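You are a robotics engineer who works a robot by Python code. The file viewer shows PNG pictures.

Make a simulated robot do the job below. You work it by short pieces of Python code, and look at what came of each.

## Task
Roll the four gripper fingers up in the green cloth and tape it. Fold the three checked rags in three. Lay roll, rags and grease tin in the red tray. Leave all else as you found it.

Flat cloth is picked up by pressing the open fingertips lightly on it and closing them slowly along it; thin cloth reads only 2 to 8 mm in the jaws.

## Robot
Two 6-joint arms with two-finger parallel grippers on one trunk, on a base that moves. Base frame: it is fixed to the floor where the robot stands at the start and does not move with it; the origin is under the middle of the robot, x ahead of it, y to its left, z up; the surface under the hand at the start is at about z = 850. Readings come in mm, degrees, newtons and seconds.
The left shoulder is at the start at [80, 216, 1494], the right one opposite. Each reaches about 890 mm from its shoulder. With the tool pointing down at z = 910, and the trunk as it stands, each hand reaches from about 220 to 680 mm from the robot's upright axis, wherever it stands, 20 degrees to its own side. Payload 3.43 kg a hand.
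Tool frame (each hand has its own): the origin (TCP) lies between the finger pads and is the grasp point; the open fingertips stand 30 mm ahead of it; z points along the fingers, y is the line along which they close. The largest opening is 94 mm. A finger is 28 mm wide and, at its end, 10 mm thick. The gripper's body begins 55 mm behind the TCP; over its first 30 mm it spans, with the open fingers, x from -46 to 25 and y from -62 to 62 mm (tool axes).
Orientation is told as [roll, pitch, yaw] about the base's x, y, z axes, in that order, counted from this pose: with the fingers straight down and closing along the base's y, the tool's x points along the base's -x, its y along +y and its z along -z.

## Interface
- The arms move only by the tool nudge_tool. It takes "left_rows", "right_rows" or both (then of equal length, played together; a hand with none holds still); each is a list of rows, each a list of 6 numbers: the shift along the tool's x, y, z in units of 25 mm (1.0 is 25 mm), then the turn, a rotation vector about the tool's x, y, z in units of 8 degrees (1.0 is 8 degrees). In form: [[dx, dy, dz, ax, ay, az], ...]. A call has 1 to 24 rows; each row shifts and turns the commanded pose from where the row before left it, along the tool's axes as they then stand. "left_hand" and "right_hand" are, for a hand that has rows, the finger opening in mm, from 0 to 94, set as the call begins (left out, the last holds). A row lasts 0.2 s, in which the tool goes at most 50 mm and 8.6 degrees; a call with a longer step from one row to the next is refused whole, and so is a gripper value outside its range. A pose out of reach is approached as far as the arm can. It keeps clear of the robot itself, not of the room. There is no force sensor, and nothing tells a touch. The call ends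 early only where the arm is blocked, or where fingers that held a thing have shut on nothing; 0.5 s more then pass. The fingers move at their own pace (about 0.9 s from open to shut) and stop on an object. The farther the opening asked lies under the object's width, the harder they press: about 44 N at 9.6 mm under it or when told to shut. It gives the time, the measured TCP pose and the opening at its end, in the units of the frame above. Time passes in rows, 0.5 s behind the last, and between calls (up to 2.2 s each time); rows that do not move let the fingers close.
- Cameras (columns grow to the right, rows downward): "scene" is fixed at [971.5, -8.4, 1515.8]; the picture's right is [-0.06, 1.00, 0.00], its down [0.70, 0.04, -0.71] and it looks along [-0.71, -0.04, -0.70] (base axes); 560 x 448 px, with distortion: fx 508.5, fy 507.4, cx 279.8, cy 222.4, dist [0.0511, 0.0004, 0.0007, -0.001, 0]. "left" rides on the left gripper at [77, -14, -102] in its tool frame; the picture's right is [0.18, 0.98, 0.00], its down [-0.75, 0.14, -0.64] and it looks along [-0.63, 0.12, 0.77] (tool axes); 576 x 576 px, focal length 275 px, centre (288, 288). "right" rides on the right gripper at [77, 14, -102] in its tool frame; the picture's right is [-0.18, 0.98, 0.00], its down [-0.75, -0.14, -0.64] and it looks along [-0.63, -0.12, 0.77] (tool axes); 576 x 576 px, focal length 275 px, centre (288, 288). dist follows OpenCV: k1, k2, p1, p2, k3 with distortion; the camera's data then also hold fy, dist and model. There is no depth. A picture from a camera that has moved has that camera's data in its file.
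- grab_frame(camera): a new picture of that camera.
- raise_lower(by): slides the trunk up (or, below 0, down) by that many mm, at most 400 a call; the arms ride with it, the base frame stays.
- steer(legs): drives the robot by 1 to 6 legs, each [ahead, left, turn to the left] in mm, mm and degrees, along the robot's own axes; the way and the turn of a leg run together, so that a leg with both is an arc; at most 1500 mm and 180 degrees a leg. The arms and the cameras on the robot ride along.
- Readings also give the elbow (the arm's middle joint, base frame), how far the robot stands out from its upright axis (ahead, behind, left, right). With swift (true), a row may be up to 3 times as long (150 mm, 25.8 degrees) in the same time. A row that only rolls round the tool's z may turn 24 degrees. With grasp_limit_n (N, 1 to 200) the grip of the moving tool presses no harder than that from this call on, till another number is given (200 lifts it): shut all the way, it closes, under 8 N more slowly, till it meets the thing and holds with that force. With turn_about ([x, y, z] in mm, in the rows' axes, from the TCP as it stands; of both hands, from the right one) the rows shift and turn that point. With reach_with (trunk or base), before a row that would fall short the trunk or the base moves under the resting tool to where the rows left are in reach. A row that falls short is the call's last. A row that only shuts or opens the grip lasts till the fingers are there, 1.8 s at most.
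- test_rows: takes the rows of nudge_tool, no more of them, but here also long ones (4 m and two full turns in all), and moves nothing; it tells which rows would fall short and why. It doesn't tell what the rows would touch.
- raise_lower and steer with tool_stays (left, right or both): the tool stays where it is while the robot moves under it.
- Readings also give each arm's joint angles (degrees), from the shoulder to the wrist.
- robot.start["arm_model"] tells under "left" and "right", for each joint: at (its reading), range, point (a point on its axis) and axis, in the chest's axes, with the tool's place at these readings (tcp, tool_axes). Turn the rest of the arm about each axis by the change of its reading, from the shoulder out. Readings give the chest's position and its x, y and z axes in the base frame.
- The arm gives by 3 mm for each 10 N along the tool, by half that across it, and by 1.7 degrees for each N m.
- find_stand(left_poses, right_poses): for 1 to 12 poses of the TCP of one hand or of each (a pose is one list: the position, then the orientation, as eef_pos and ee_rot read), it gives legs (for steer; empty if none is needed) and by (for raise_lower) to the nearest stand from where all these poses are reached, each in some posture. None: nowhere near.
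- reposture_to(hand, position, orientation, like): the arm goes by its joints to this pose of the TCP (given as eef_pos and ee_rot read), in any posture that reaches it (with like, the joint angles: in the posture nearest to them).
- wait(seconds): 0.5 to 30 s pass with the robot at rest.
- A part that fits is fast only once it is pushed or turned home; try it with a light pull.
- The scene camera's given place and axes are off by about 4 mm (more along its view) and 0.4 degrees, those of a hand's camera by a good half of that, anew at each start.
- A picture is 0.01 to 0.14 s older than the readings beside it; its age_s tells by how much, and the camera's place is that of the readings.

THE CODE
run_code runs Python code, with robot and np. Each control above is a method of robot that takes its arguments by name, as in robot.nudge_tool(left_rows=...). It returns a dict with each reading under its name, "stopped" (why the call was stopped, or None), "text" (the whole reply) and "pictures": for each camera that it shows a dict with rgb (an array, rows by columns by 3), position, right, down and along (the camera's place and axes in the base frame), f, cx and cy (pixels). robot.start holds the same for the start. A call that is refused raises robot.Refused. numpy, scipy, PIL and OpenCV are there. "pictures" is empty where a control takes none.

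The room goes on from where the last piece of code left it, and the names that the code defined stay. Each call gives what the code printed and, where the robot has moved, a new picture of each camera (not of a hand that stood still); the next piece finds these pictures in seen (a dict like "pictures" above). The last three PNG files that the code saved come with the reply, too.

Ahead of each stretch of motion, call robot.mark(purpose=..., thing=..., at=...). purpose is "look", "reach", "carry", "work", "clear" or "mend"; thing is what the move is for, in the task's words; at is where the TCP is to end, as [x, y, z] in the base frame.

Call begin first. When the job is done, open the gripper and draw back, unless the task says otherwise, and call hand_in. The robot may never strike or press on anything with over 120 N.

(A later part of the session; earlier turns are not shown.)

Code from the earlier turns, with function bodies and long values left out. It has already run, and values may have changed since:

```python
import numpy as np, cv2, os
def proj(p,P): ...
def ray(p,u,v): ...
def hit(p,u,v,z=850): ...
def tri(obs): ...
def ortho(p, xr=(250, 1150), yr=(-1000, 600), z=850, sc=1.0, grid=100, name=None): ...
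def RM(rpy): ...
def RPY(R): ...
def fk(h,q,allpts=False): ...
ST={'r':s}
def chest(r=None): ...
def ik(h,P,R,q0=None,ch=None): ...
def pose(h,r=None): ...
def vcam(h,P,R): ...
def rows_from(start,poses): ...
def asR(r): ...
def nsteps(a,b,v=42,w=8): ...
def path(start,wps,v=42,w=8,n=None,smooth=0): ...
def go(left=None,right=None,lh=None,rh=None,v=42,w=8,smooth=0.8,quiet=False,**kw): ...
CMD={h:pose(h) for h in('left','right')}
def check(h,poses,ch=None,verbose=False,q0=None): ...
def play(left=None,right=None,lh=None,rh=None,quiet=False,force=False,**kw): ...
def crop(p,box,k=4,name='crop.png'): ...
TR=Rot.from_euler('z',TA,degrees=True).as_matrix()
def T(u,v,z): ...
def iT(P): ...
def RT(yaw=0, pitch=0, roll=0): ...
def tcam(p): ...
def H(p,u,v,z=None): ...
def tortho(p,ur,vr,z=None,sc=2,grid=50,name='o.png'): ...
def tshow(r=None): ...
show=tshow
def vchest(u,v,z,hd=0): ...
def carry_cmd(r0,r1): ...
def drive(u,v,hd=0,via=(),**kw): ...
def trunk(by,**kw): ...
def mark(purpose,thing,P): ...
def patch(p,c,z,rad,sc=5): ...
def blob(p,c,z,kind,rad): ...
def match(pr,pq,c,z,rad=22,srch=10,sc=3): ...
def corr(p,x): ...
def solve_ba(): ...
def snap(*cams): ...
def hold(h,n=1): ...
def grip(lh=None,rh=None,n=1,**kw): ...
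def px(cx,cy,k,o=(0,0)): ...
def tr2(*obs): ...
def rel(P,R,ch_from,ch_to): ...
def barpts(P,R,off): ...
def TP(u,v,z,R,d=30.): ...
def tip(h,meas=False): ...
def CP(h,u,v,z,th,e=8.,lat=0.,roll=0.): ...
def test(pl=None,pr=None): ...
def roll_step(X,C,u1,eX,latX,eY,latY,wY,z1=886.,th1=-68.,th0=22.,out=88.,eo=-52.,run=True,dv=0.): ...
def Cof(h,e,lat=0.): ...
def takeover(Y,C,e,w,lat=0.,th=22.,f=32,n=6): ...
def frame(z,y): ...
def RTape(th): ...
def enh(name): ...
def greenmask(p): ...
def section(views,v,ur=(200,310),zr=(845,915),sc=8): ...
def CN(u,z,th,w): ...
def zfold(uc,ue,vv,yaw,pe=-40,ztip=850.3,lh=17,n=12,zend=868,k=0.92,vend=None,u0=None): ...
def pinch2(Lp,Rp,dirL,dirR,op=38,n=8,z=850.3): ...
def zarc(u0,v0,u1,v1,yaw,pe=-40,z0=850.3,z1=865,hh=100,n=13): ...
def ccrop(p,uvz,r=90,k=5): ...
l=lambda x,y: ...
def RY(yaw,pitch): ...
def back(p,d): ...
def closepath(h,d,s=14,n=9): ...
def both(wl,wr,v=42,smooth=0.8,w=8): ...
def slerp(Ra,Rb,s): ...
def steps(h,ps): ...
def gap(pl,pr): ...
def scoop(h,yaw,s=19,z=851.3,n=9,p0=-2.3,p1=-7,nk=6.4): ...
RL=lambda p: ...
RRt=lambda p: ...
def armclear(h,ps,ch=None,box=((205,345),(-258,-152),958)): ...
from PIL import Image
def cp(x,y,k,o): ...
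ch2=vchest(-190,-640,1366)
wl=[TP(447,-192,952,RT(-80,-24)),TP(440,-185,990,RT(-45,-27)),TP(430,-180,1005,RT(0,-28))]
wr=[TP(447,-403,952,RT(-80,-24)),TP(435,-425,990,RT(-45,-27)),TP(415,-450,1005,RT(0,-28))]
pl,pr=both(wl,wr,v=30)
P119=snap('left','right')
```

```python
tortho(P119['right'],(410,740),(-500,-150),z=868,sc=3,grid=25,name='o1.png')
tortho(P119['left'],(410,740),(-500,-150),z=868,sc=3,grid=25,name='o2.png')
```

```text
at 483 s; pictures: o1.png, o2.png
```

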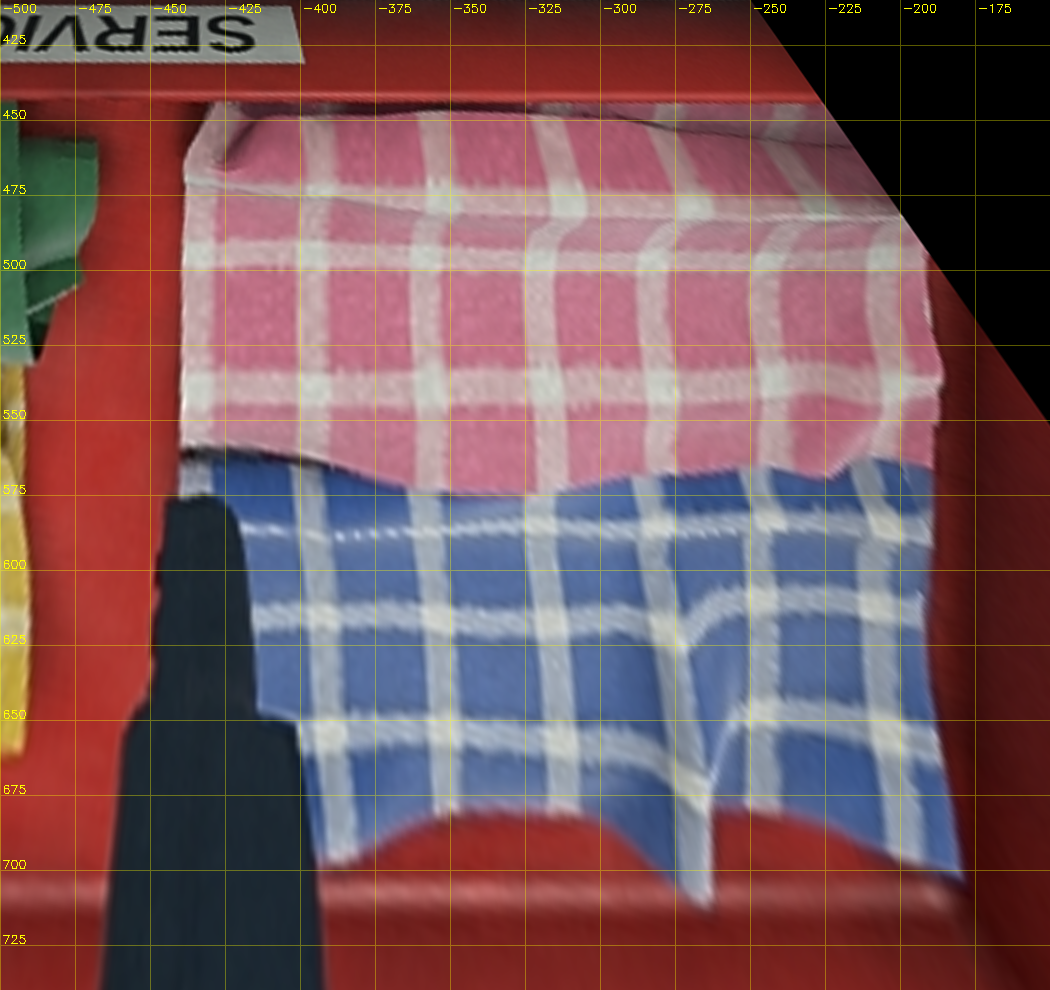

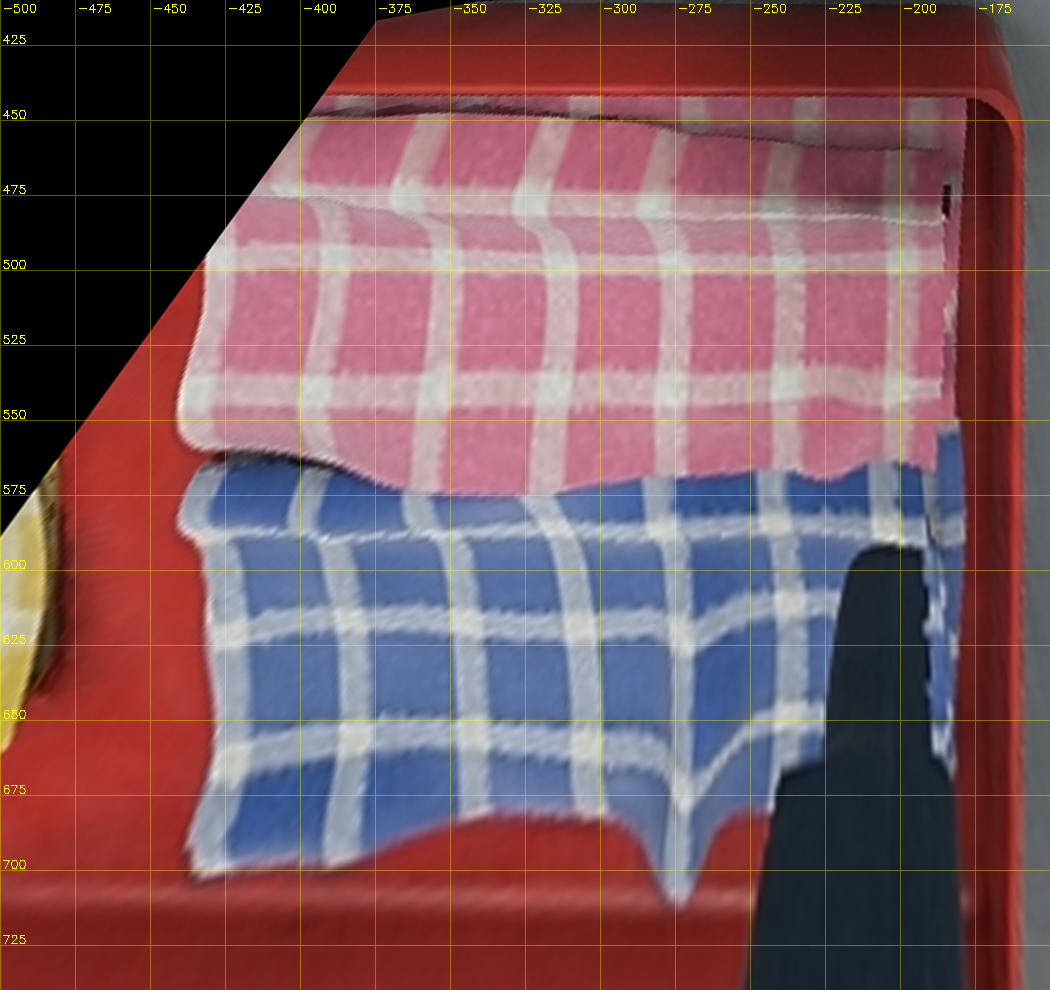

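```python
mark('reach','grease tin',TP(59,-52,877,RY(62,-30))[0])
drive(-192,-640,0)
P120=snap('left','right','scene')
for k in ('left','right'): Image.fromarray(P120[k]['rgb']).resize((1152,1152),Image.LANCZOS).save(f'{k}120.png')
print(tip('left'),tip('left',True),tip('right'),tip('right',True))
```

```text
[[1.475102220327342, -323.32345394577453, 0.0]]
left uvz [ 415.  -512.3 1028.7] cmd [ 416.8 -510.1 1031.7] rot err [ 0.4  0.1 -0.7] w 21.1 q [-10.9, 21.5, 0.0, 106.7, -5.2, -100.6, 8.0]
right uvz [ 399.8 -781.7 1027.8] cmd [ 401.7 -780.1 1031.3] rot err [ 0.3  0.3 -0.6] w 22.8 q [-10.6, 19.5, 0.0, 109.8, -5.0, -101.9, 8.9]
base uv [-191.8 -644.4] hd -0.1 chest z 1366.0 t 485.8 stopped None
[ 430.9002492  -510.09754595 1005.16328707] [ 429.06379129 -512.25277684 1002.18804063] [ 415.76367703 -780.08735562 1004.83498121] [ 413.69863304 -781.72065577 1001.23883852]
at 486 s; pictures: scene, right, left, left120.png, right120.png
```

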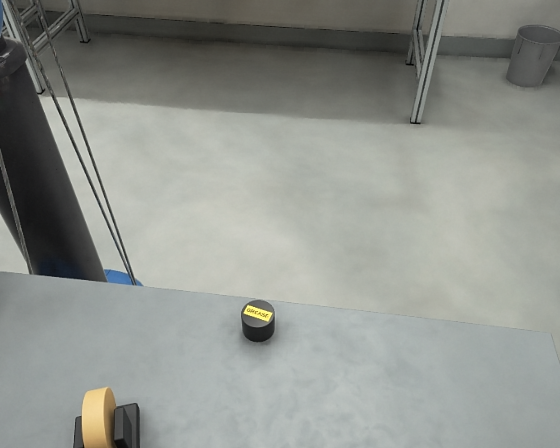

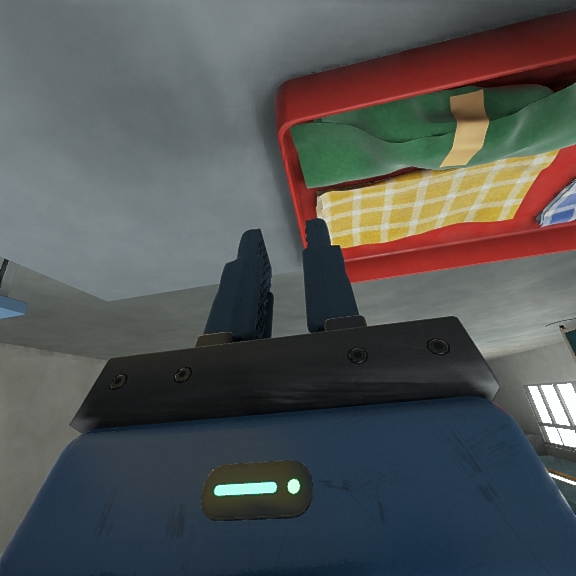

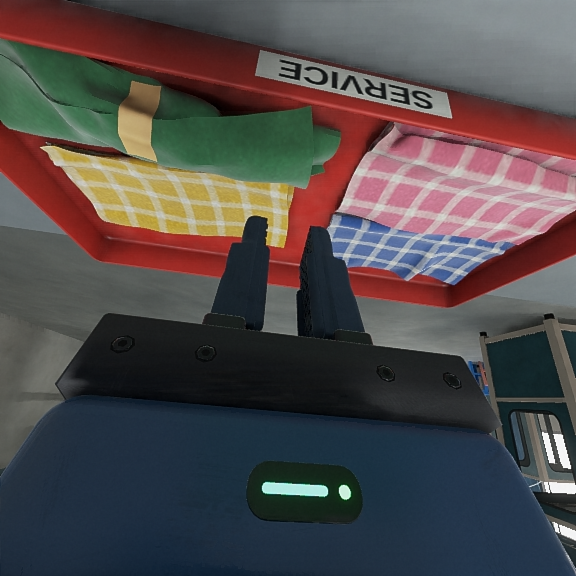

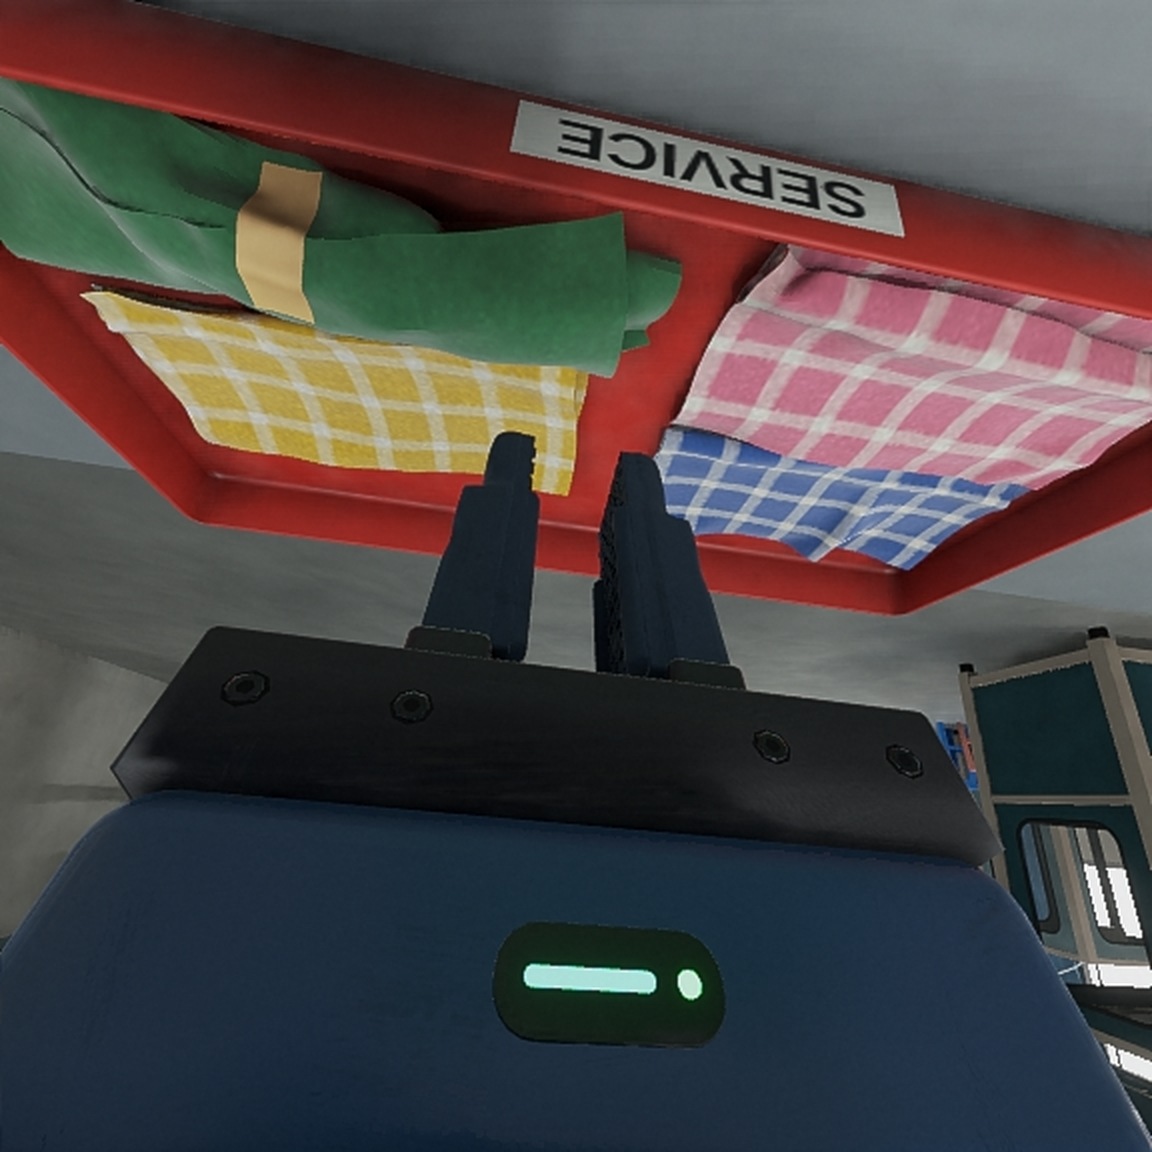

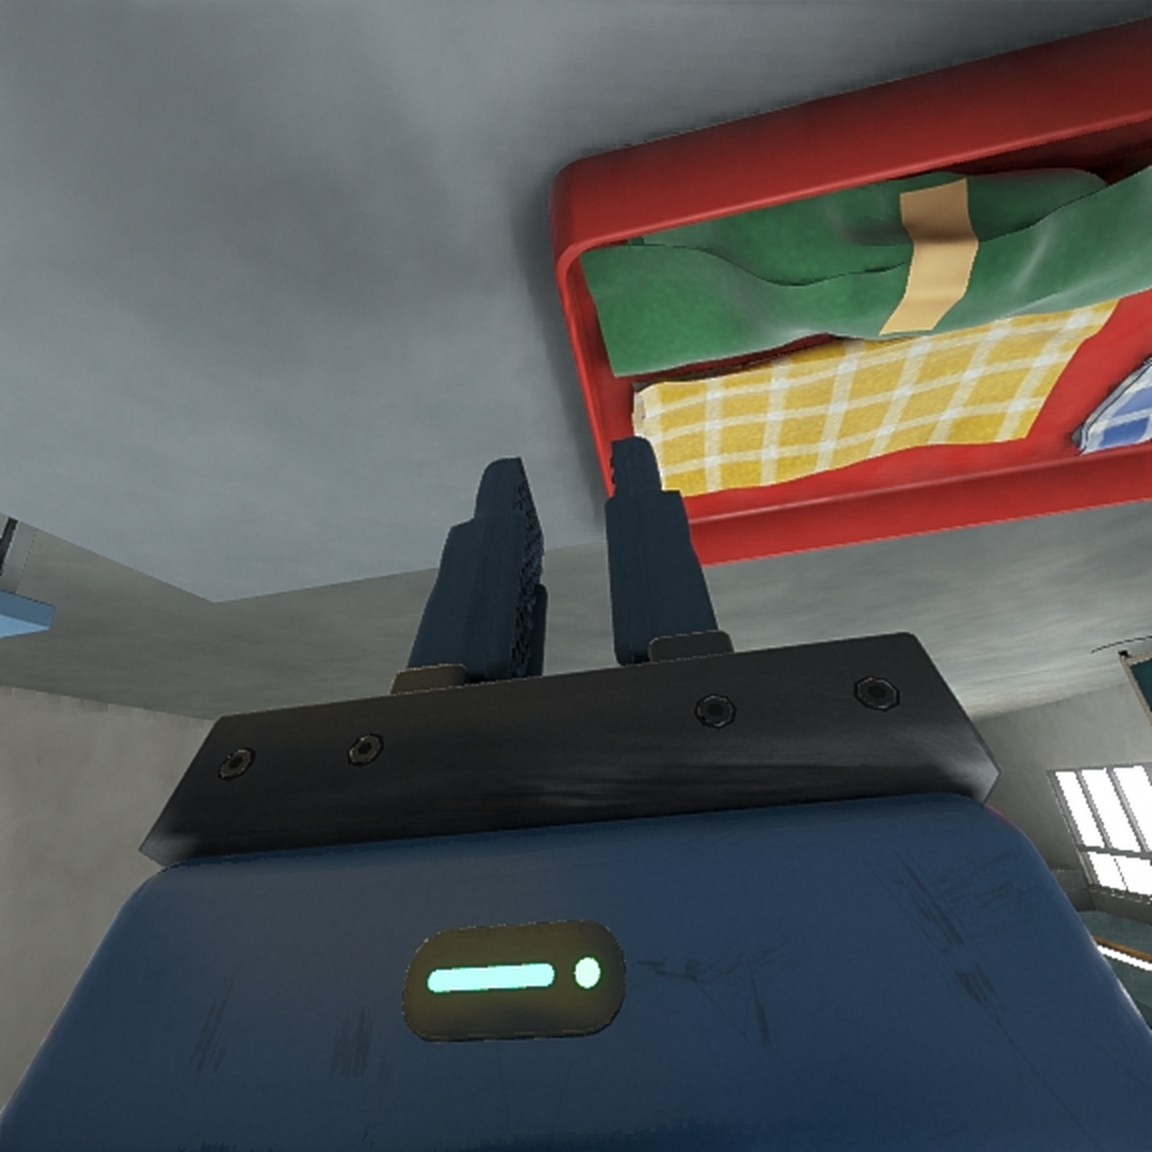

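```python
Rg=RY(62,-30)
wl=[TP(300,-370,1003,RY(12,-29)),TP(160,-225,990,RY(38,-30)),TP(72,-105,955,RY(57,-30)),TP(52,-66,922,Rg)]
pl=path(CMD['left'],wl,v=42,w=8,smooth=0.8)
print(len(pl),test(pl,None),armclear('left',pl),check('left',pl))
```

```text
14 every row is in reach (136, array([-118., -441.,  999.])) (0, np.float64(3.0), array([ 67.1,  -8.2,   0. , 127.4,   2.5, -89.4,  -4.3]))
at 486 s; pictures: scene
```

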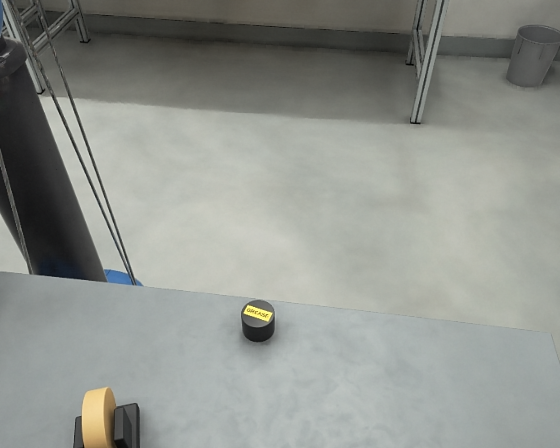

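```python
mark('reach','grease tin',TP(59,-52,877,Rg)[0])
play(pl,None,lh=76)
P121=snap('left','scene')
Image.fromarray(P121['left']['rgb']).resize((1152,1152),Image.LANCZOS).save('left121.png')
tortho(P121['left'],(0,130),(-120,10),z=889,sc=7,grid=10,name='o1.png')
```

```text
left uvz [ 48.3 -75.1 947.3] cmd [ 45.  -79.2 948. ] rot err [ 0.  -0.1 -0.8] w 76.2 q [67.0, -7.6, 0.0, 126.9, 2.9, -89.3, -4.9]
right uvz [ 399.7 -779.7 1028.1] cmd [ 401.7 -780.1 1031.3] rot err [ 0.2  0.3 -0.5] w 22.8 q [-10.6, 19.5, 0.0, 109.8, -4.9, -101.9, 8.9]
base uv [-191.8 -644.2] hd 0.0 chest z 1366.0 t 489.1 stopped None
at 489 s; pictures: scene, left, left121.png, o1.png
```

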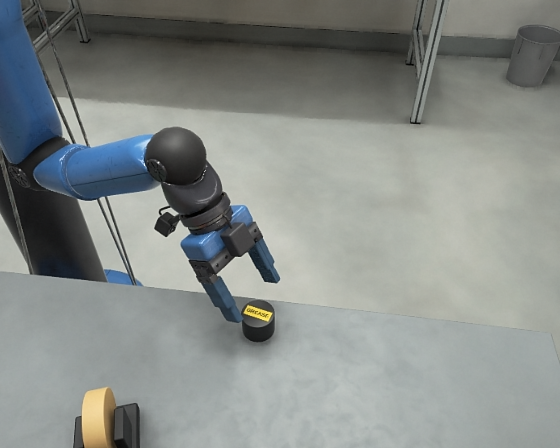

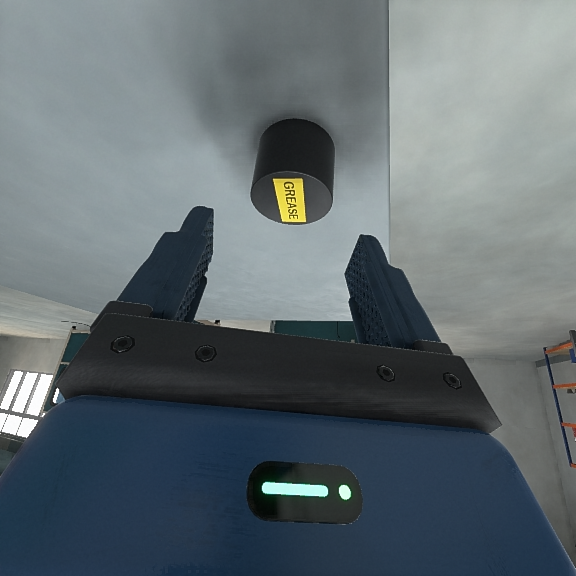

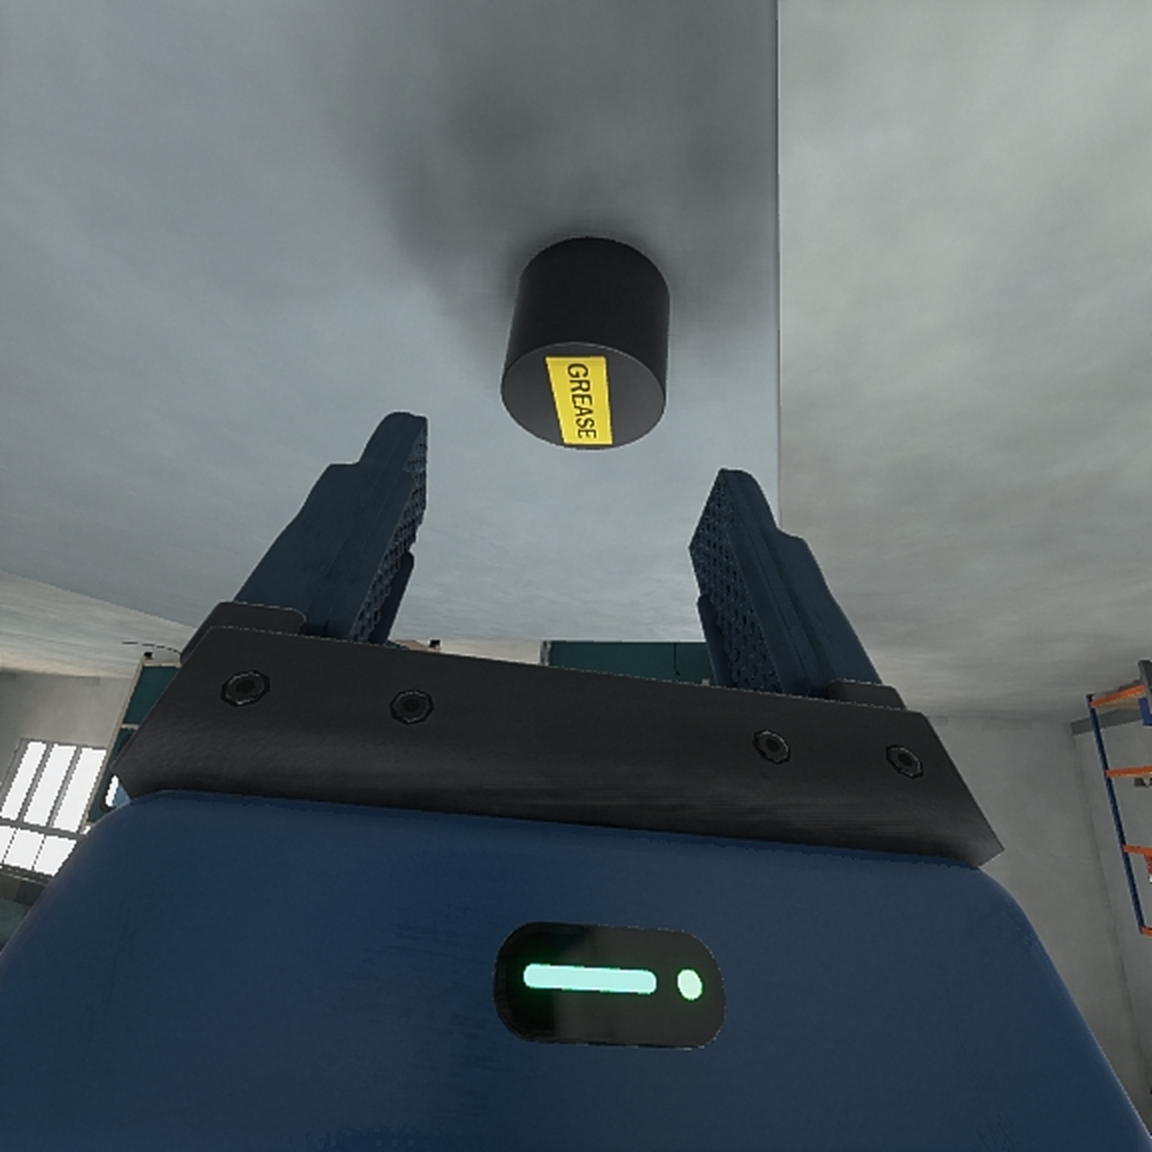

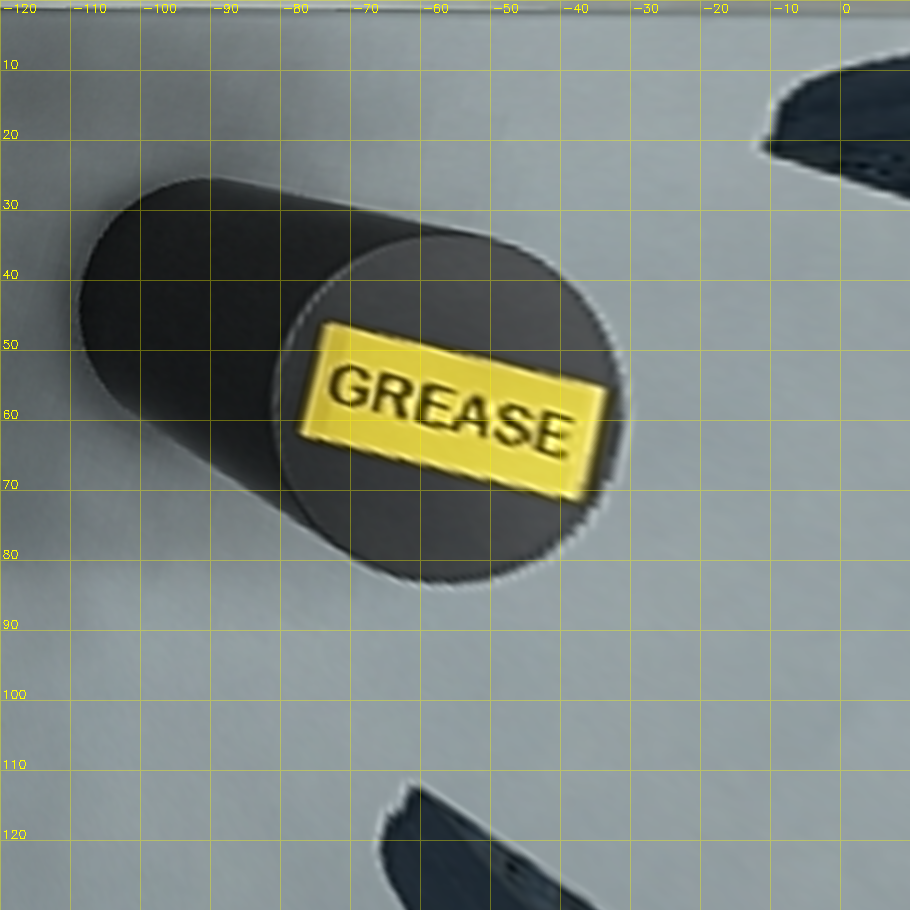

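```python
print(H(P121['left'],297,118.5,851), H(P121['left'],292,171.5,889))
off=tip('left',True)-tip('left'); print(off)
d=np.array([60.2,-52.3,874.])-off
pl=path(CMD['left'],[TP(*d,Rg)],v=18,w=8,smooth=0.8)
print(len(pl),test(pl,None))
play(pl,None,quiet=True)
print(tip('left',True))
grip(lh=30,grasp_limit_n=25)
show()
P122=snap('left','scene')
Image.fromarray(P122['left']['rgb']).resize((1152,1152),Image.LANCZOS).save('left122.png')
crop(P122['scene'],(180,230,340,370),k=6,name='c1.png')
```

```text
[ 49.91934011 -80.22471086 851.        ] [ 49.8080548  -79.24414107 889.        ]
[ 3.57618575  4.05632251 -0.65450309]
3 every row is in reach
[ 60.25471411 -53.21611819 874.84549691]
left uvz [ 53.4 -66.2 900.3] cmd [ 49.6 -69.6 900.6] rot err [ 0.1  0.  -0.7] w 31.2 q [66.7, -8.4, 0.0, 118.8, 2.6, -80.4, -5.1]
right uvz [ 399.7 -780.2 1028. ] cmd [ 401.7 -780.1 1031.3] rot err [ 0.2  0.3 -0.5] w 22.8 q [-10.6, 19.5, 0.0, 109.8, -4.9, -101.9, 8.9]
base uv [-191.8 -644.2] hd 0.0 chest z 1366.0 t 493.1 stopped None
left uvz [ 53.4 -66.2 900.3] cmd [ 49.6 -69.6 900.6] rot err [ 0.1  0.  -0.7] w 31.2 q [66.7, -8.4, 0.0, 118.8, 2.6, -80.4, -5.1]
right uvz [ 399.7 -780.2 1028. ] cmd [ 401.7 -780.1 1031.3] rot err [ 0.2  0.3 -0.5] w 22.8 q [-10.6, 19.5, 0.0, 109.8, -4.9, -101.9, 8.9]
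base uv [-191.8 -644.2] hd 0.0 chest z 1366.0 t 493.1 stopped None
at 493 s; pictures: scene, left, left122.png, c1.png
```

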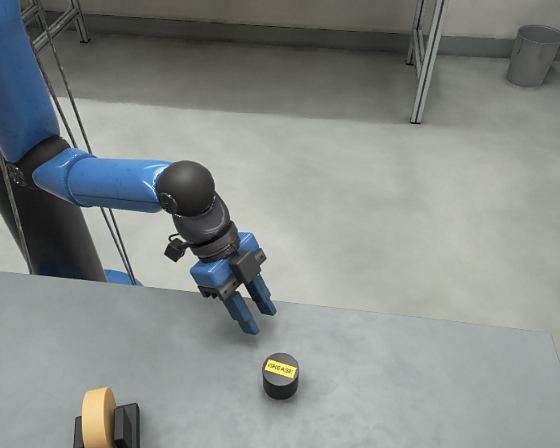

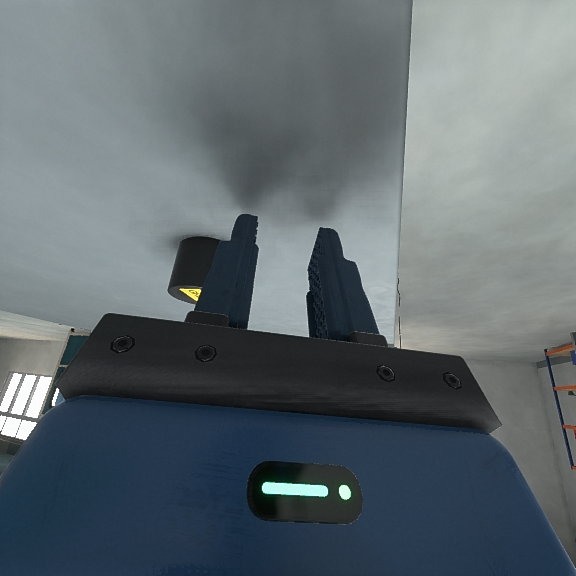

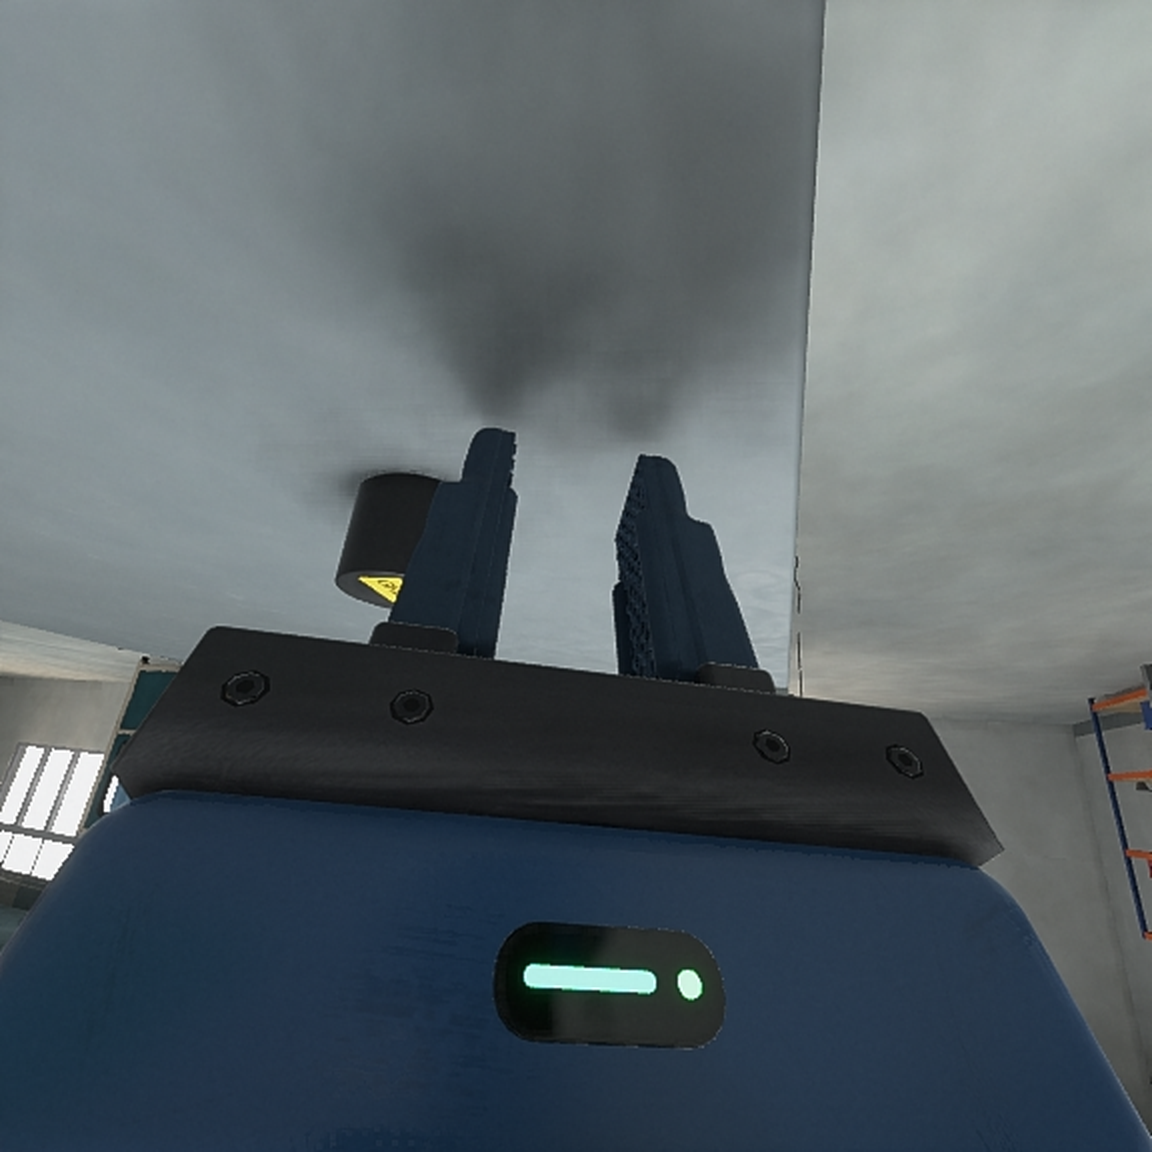

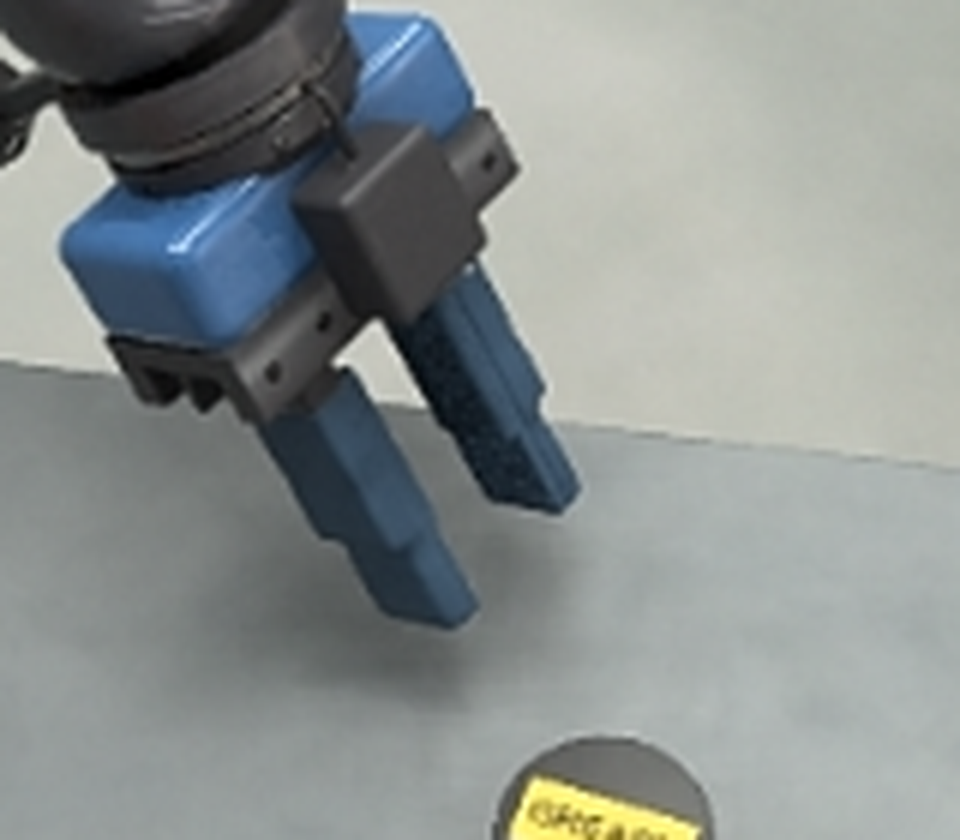

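```python
S=snap('scene')['scene']
crop(S,(250,340,310,405),k=16,name='c1.png')
tortho(S,(80,200),(-80,40),z=889,sc=7,grid=10,name='o1.png')
tortho(P120['scene'],(0,120),(-120,0),z=889,sc=7,grid=10,name='o2.png')
print(ST['r']['text'])
```

```text
time: 493.1
left_eef_pos: [527.2, -70.1, 900.3]
left_ee_rot: [0.1, -30.1, 56.8]
left_grip_width: 31.2
left_joint angles: [66.7, -8.4, 0.0, 118.8, 2.6, -80.4, -5.1]
left_elbow: [326.0, -431.0, 1002.0]
right_eef_pos: [817.7, -808.6, 1028.0]
right_ee_rot: [0.3, -27.7, -5.1]
right_grip_width: 22.8
right_joint angles: [-10.6, 19.5, 0.0, 109.8, -4.9, -101.9, 8.9]
right_elbow: [455.0, -830.0, 1037.0]
left joints allow a turn about the tool's z of: [160.0, -170.0]
trunk travel left (down, up): [-698.0, 142.0]
robot x, y, heading: [238.3, -627.6, -4.4]
stands out: [620.0, 380.0, 610.0, 370.0]
chest position: [237.2, -625.0, 1366.0]
chest axes: [[0.9969, -0.0792, -0.0002], [0.0792, 0.9969, 0.0], [0.0002, 0.0, 1.0]]
at 493 s; pictures: c1.png, o1.png, o2.png
```

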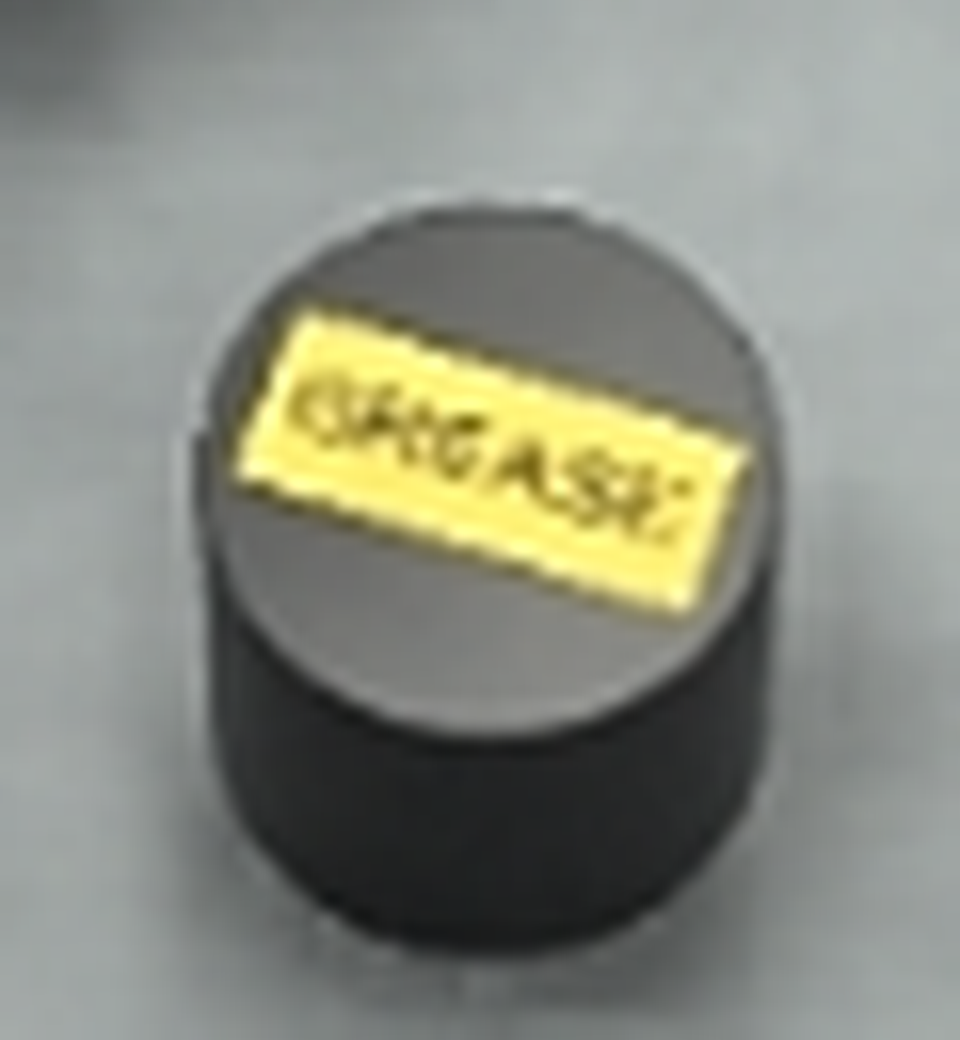

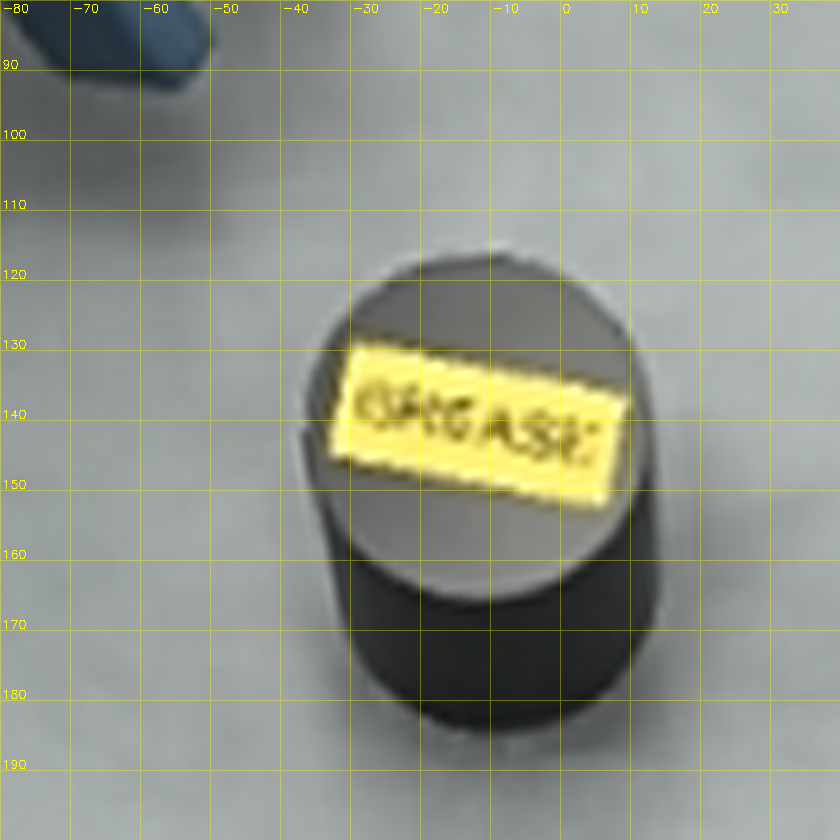

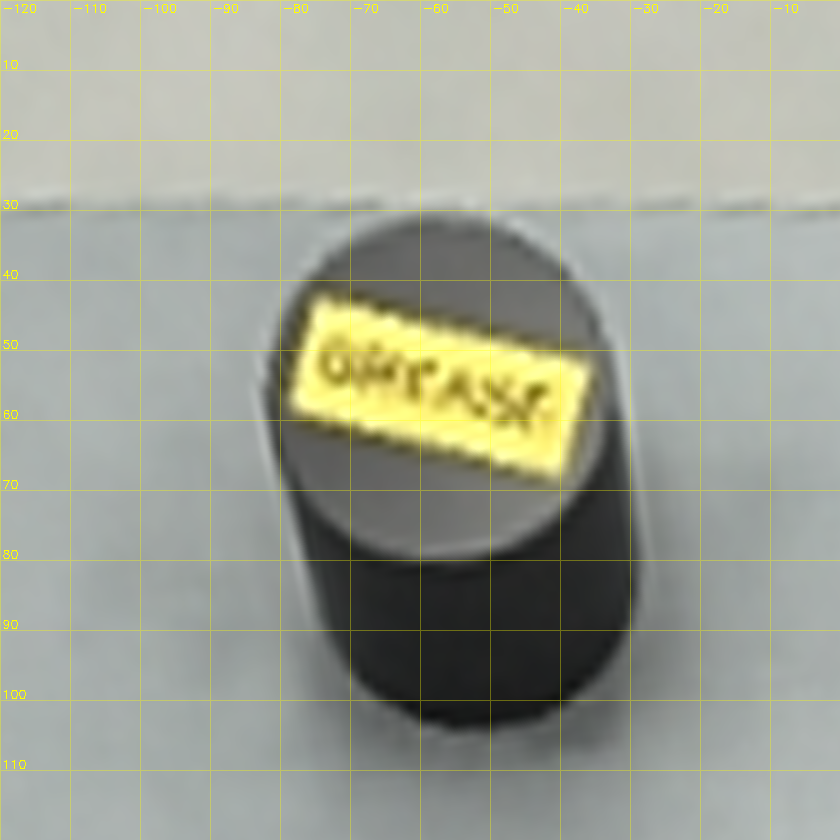

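```python
Rg=RY(60,-30)
off=tip('left',True)-tip('left'); print(off)
G=np.array([149.3,-0.6,864.])
pre=np.array([138.,-20.,904.])
pl=path(CMD['left'],[TP(*(np.array([88,-46,900.])-off),Rg),TP(*(pre-off),Rg)],v=22,w=8,smooth=0.8)
print(len(pl),test(pl,None),armclear('left',pl))
mark('mend','grease tin',TP(*G,Rg)[0])
play(pl,None,lh=74)
P123=snap('left','scene')
print(tip('left',True))
tortho(P123['left'],(80,210),(-75,55),z=889,sc=7,grid=10,name='o1.png')
crop(P123['scene'],(200,280,360,420),k=6,name='c1.png')
```

```text
[ 4.01437716  3.37030248 -0.30900617]
5 every row is in reach (133, array([ -83., -378., 1002.]))
left uvz [130.1 -33.8 930.5] cmd [126.5 -36.4 930.3] rot err [ 0.1  0.2 -0.5] w 74.4 q [57.9, 3.0, 0.0, 112.2, -1.1, -85.3, 1.4]
right uvz [ 399.7 -780.2 1028. ] cmd [ 401.7 -780.1 1031.3] rot err [ 0.2  0.3 -0.5] w 22.8 q [-10.6, 19.5, 0.0, 109.8, -5.0, -101.9, 8.9]
base uv [-191.7 -644.2] hd 0.0 chest z 1366.0 t 494.7 stopped None
[137.60100047 -20.842414   904.51959402]
at 495 s; pictures: scene, left, o1.png, c1.png
```

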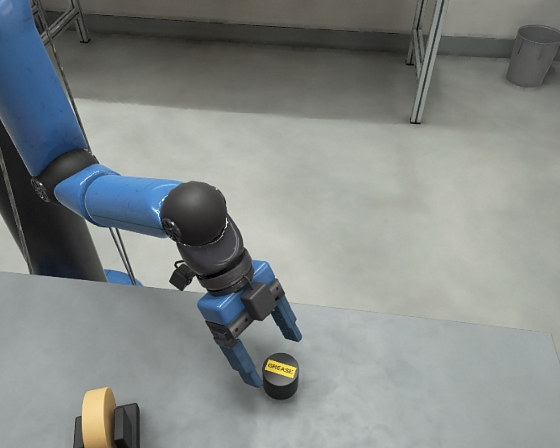

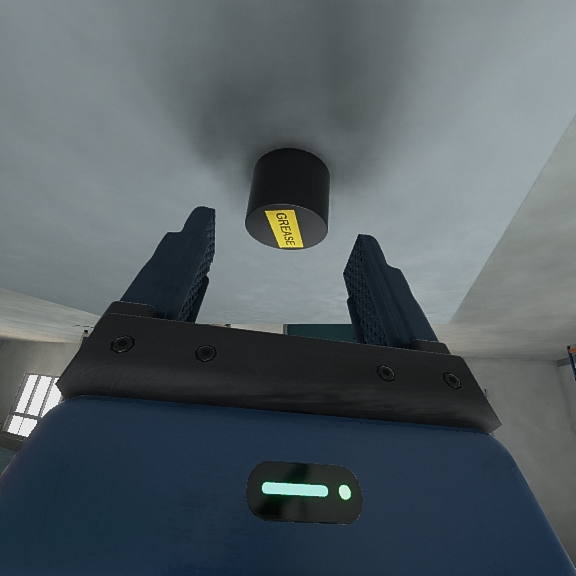

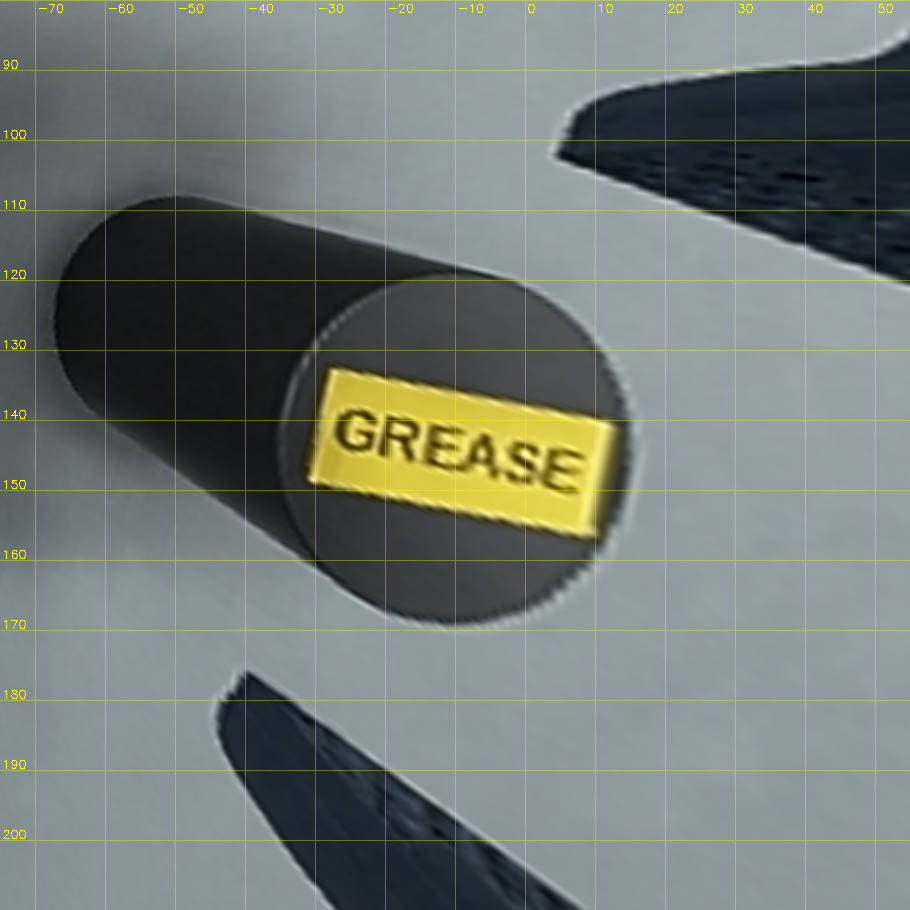

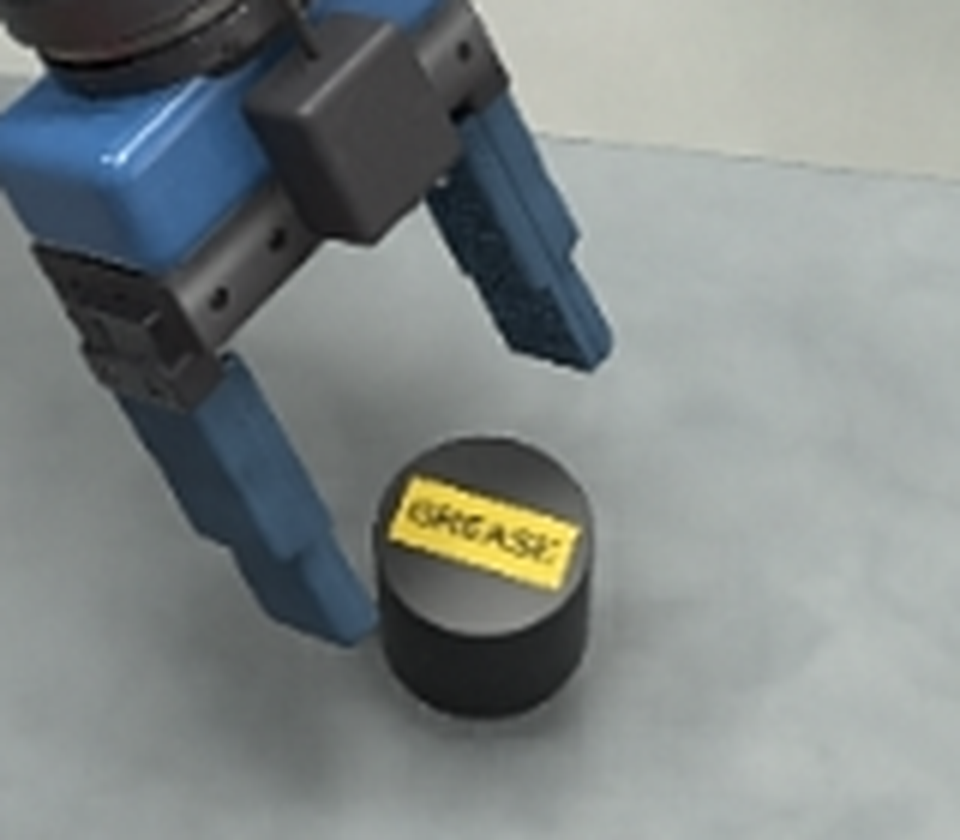

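```python
off=tip('left',True)-tip('left'); print(off)
G=np.array([150.0,0.0,863.0])
pl=path(CMD['left'],[TP(*(G-off),Rg)],v=16,w=8,smooth=0.8)
print(len(pl),test(pl,None))
play(pl,None)
P124=snap('left','scene')
print(tip('left',True))
crop(P124['left'],(130,130,450,380),k=4,name='c2.png')
crop(P124['scene'],(220,310,340,420),k=8,name='c1.png')
```

```text
[3.61537763 2.52788848 0.21058785]
4 every row is in reach
left uvz [143.3 -12.5 889.2] cmd [138.9 -15.5 888.8] rot err [ 0.1  0.2 -0.5] w 74.4 q [58.0, 5.1, 0.0, 102.1, -1.0, -77.1, 1.5]
right uvz [ 399.9 -779.9 1027.9] cmd [ 401.7 -780.1 1031.3] rot err [ 0.2  0.3 -0.5] w 22.8 q [-10.6, 19.5, 0.0, 109.8, -4.9, -101.9, 8.9]
base uv [-191.8 -644.2] hd 0.0 chest z 1366.0 t 495.8 stopped None
[1.50807657e+02 4.33493216e-01 8.63219594e+02]
at 496 s; pictures: scene, left, c2.png, c1.png
```

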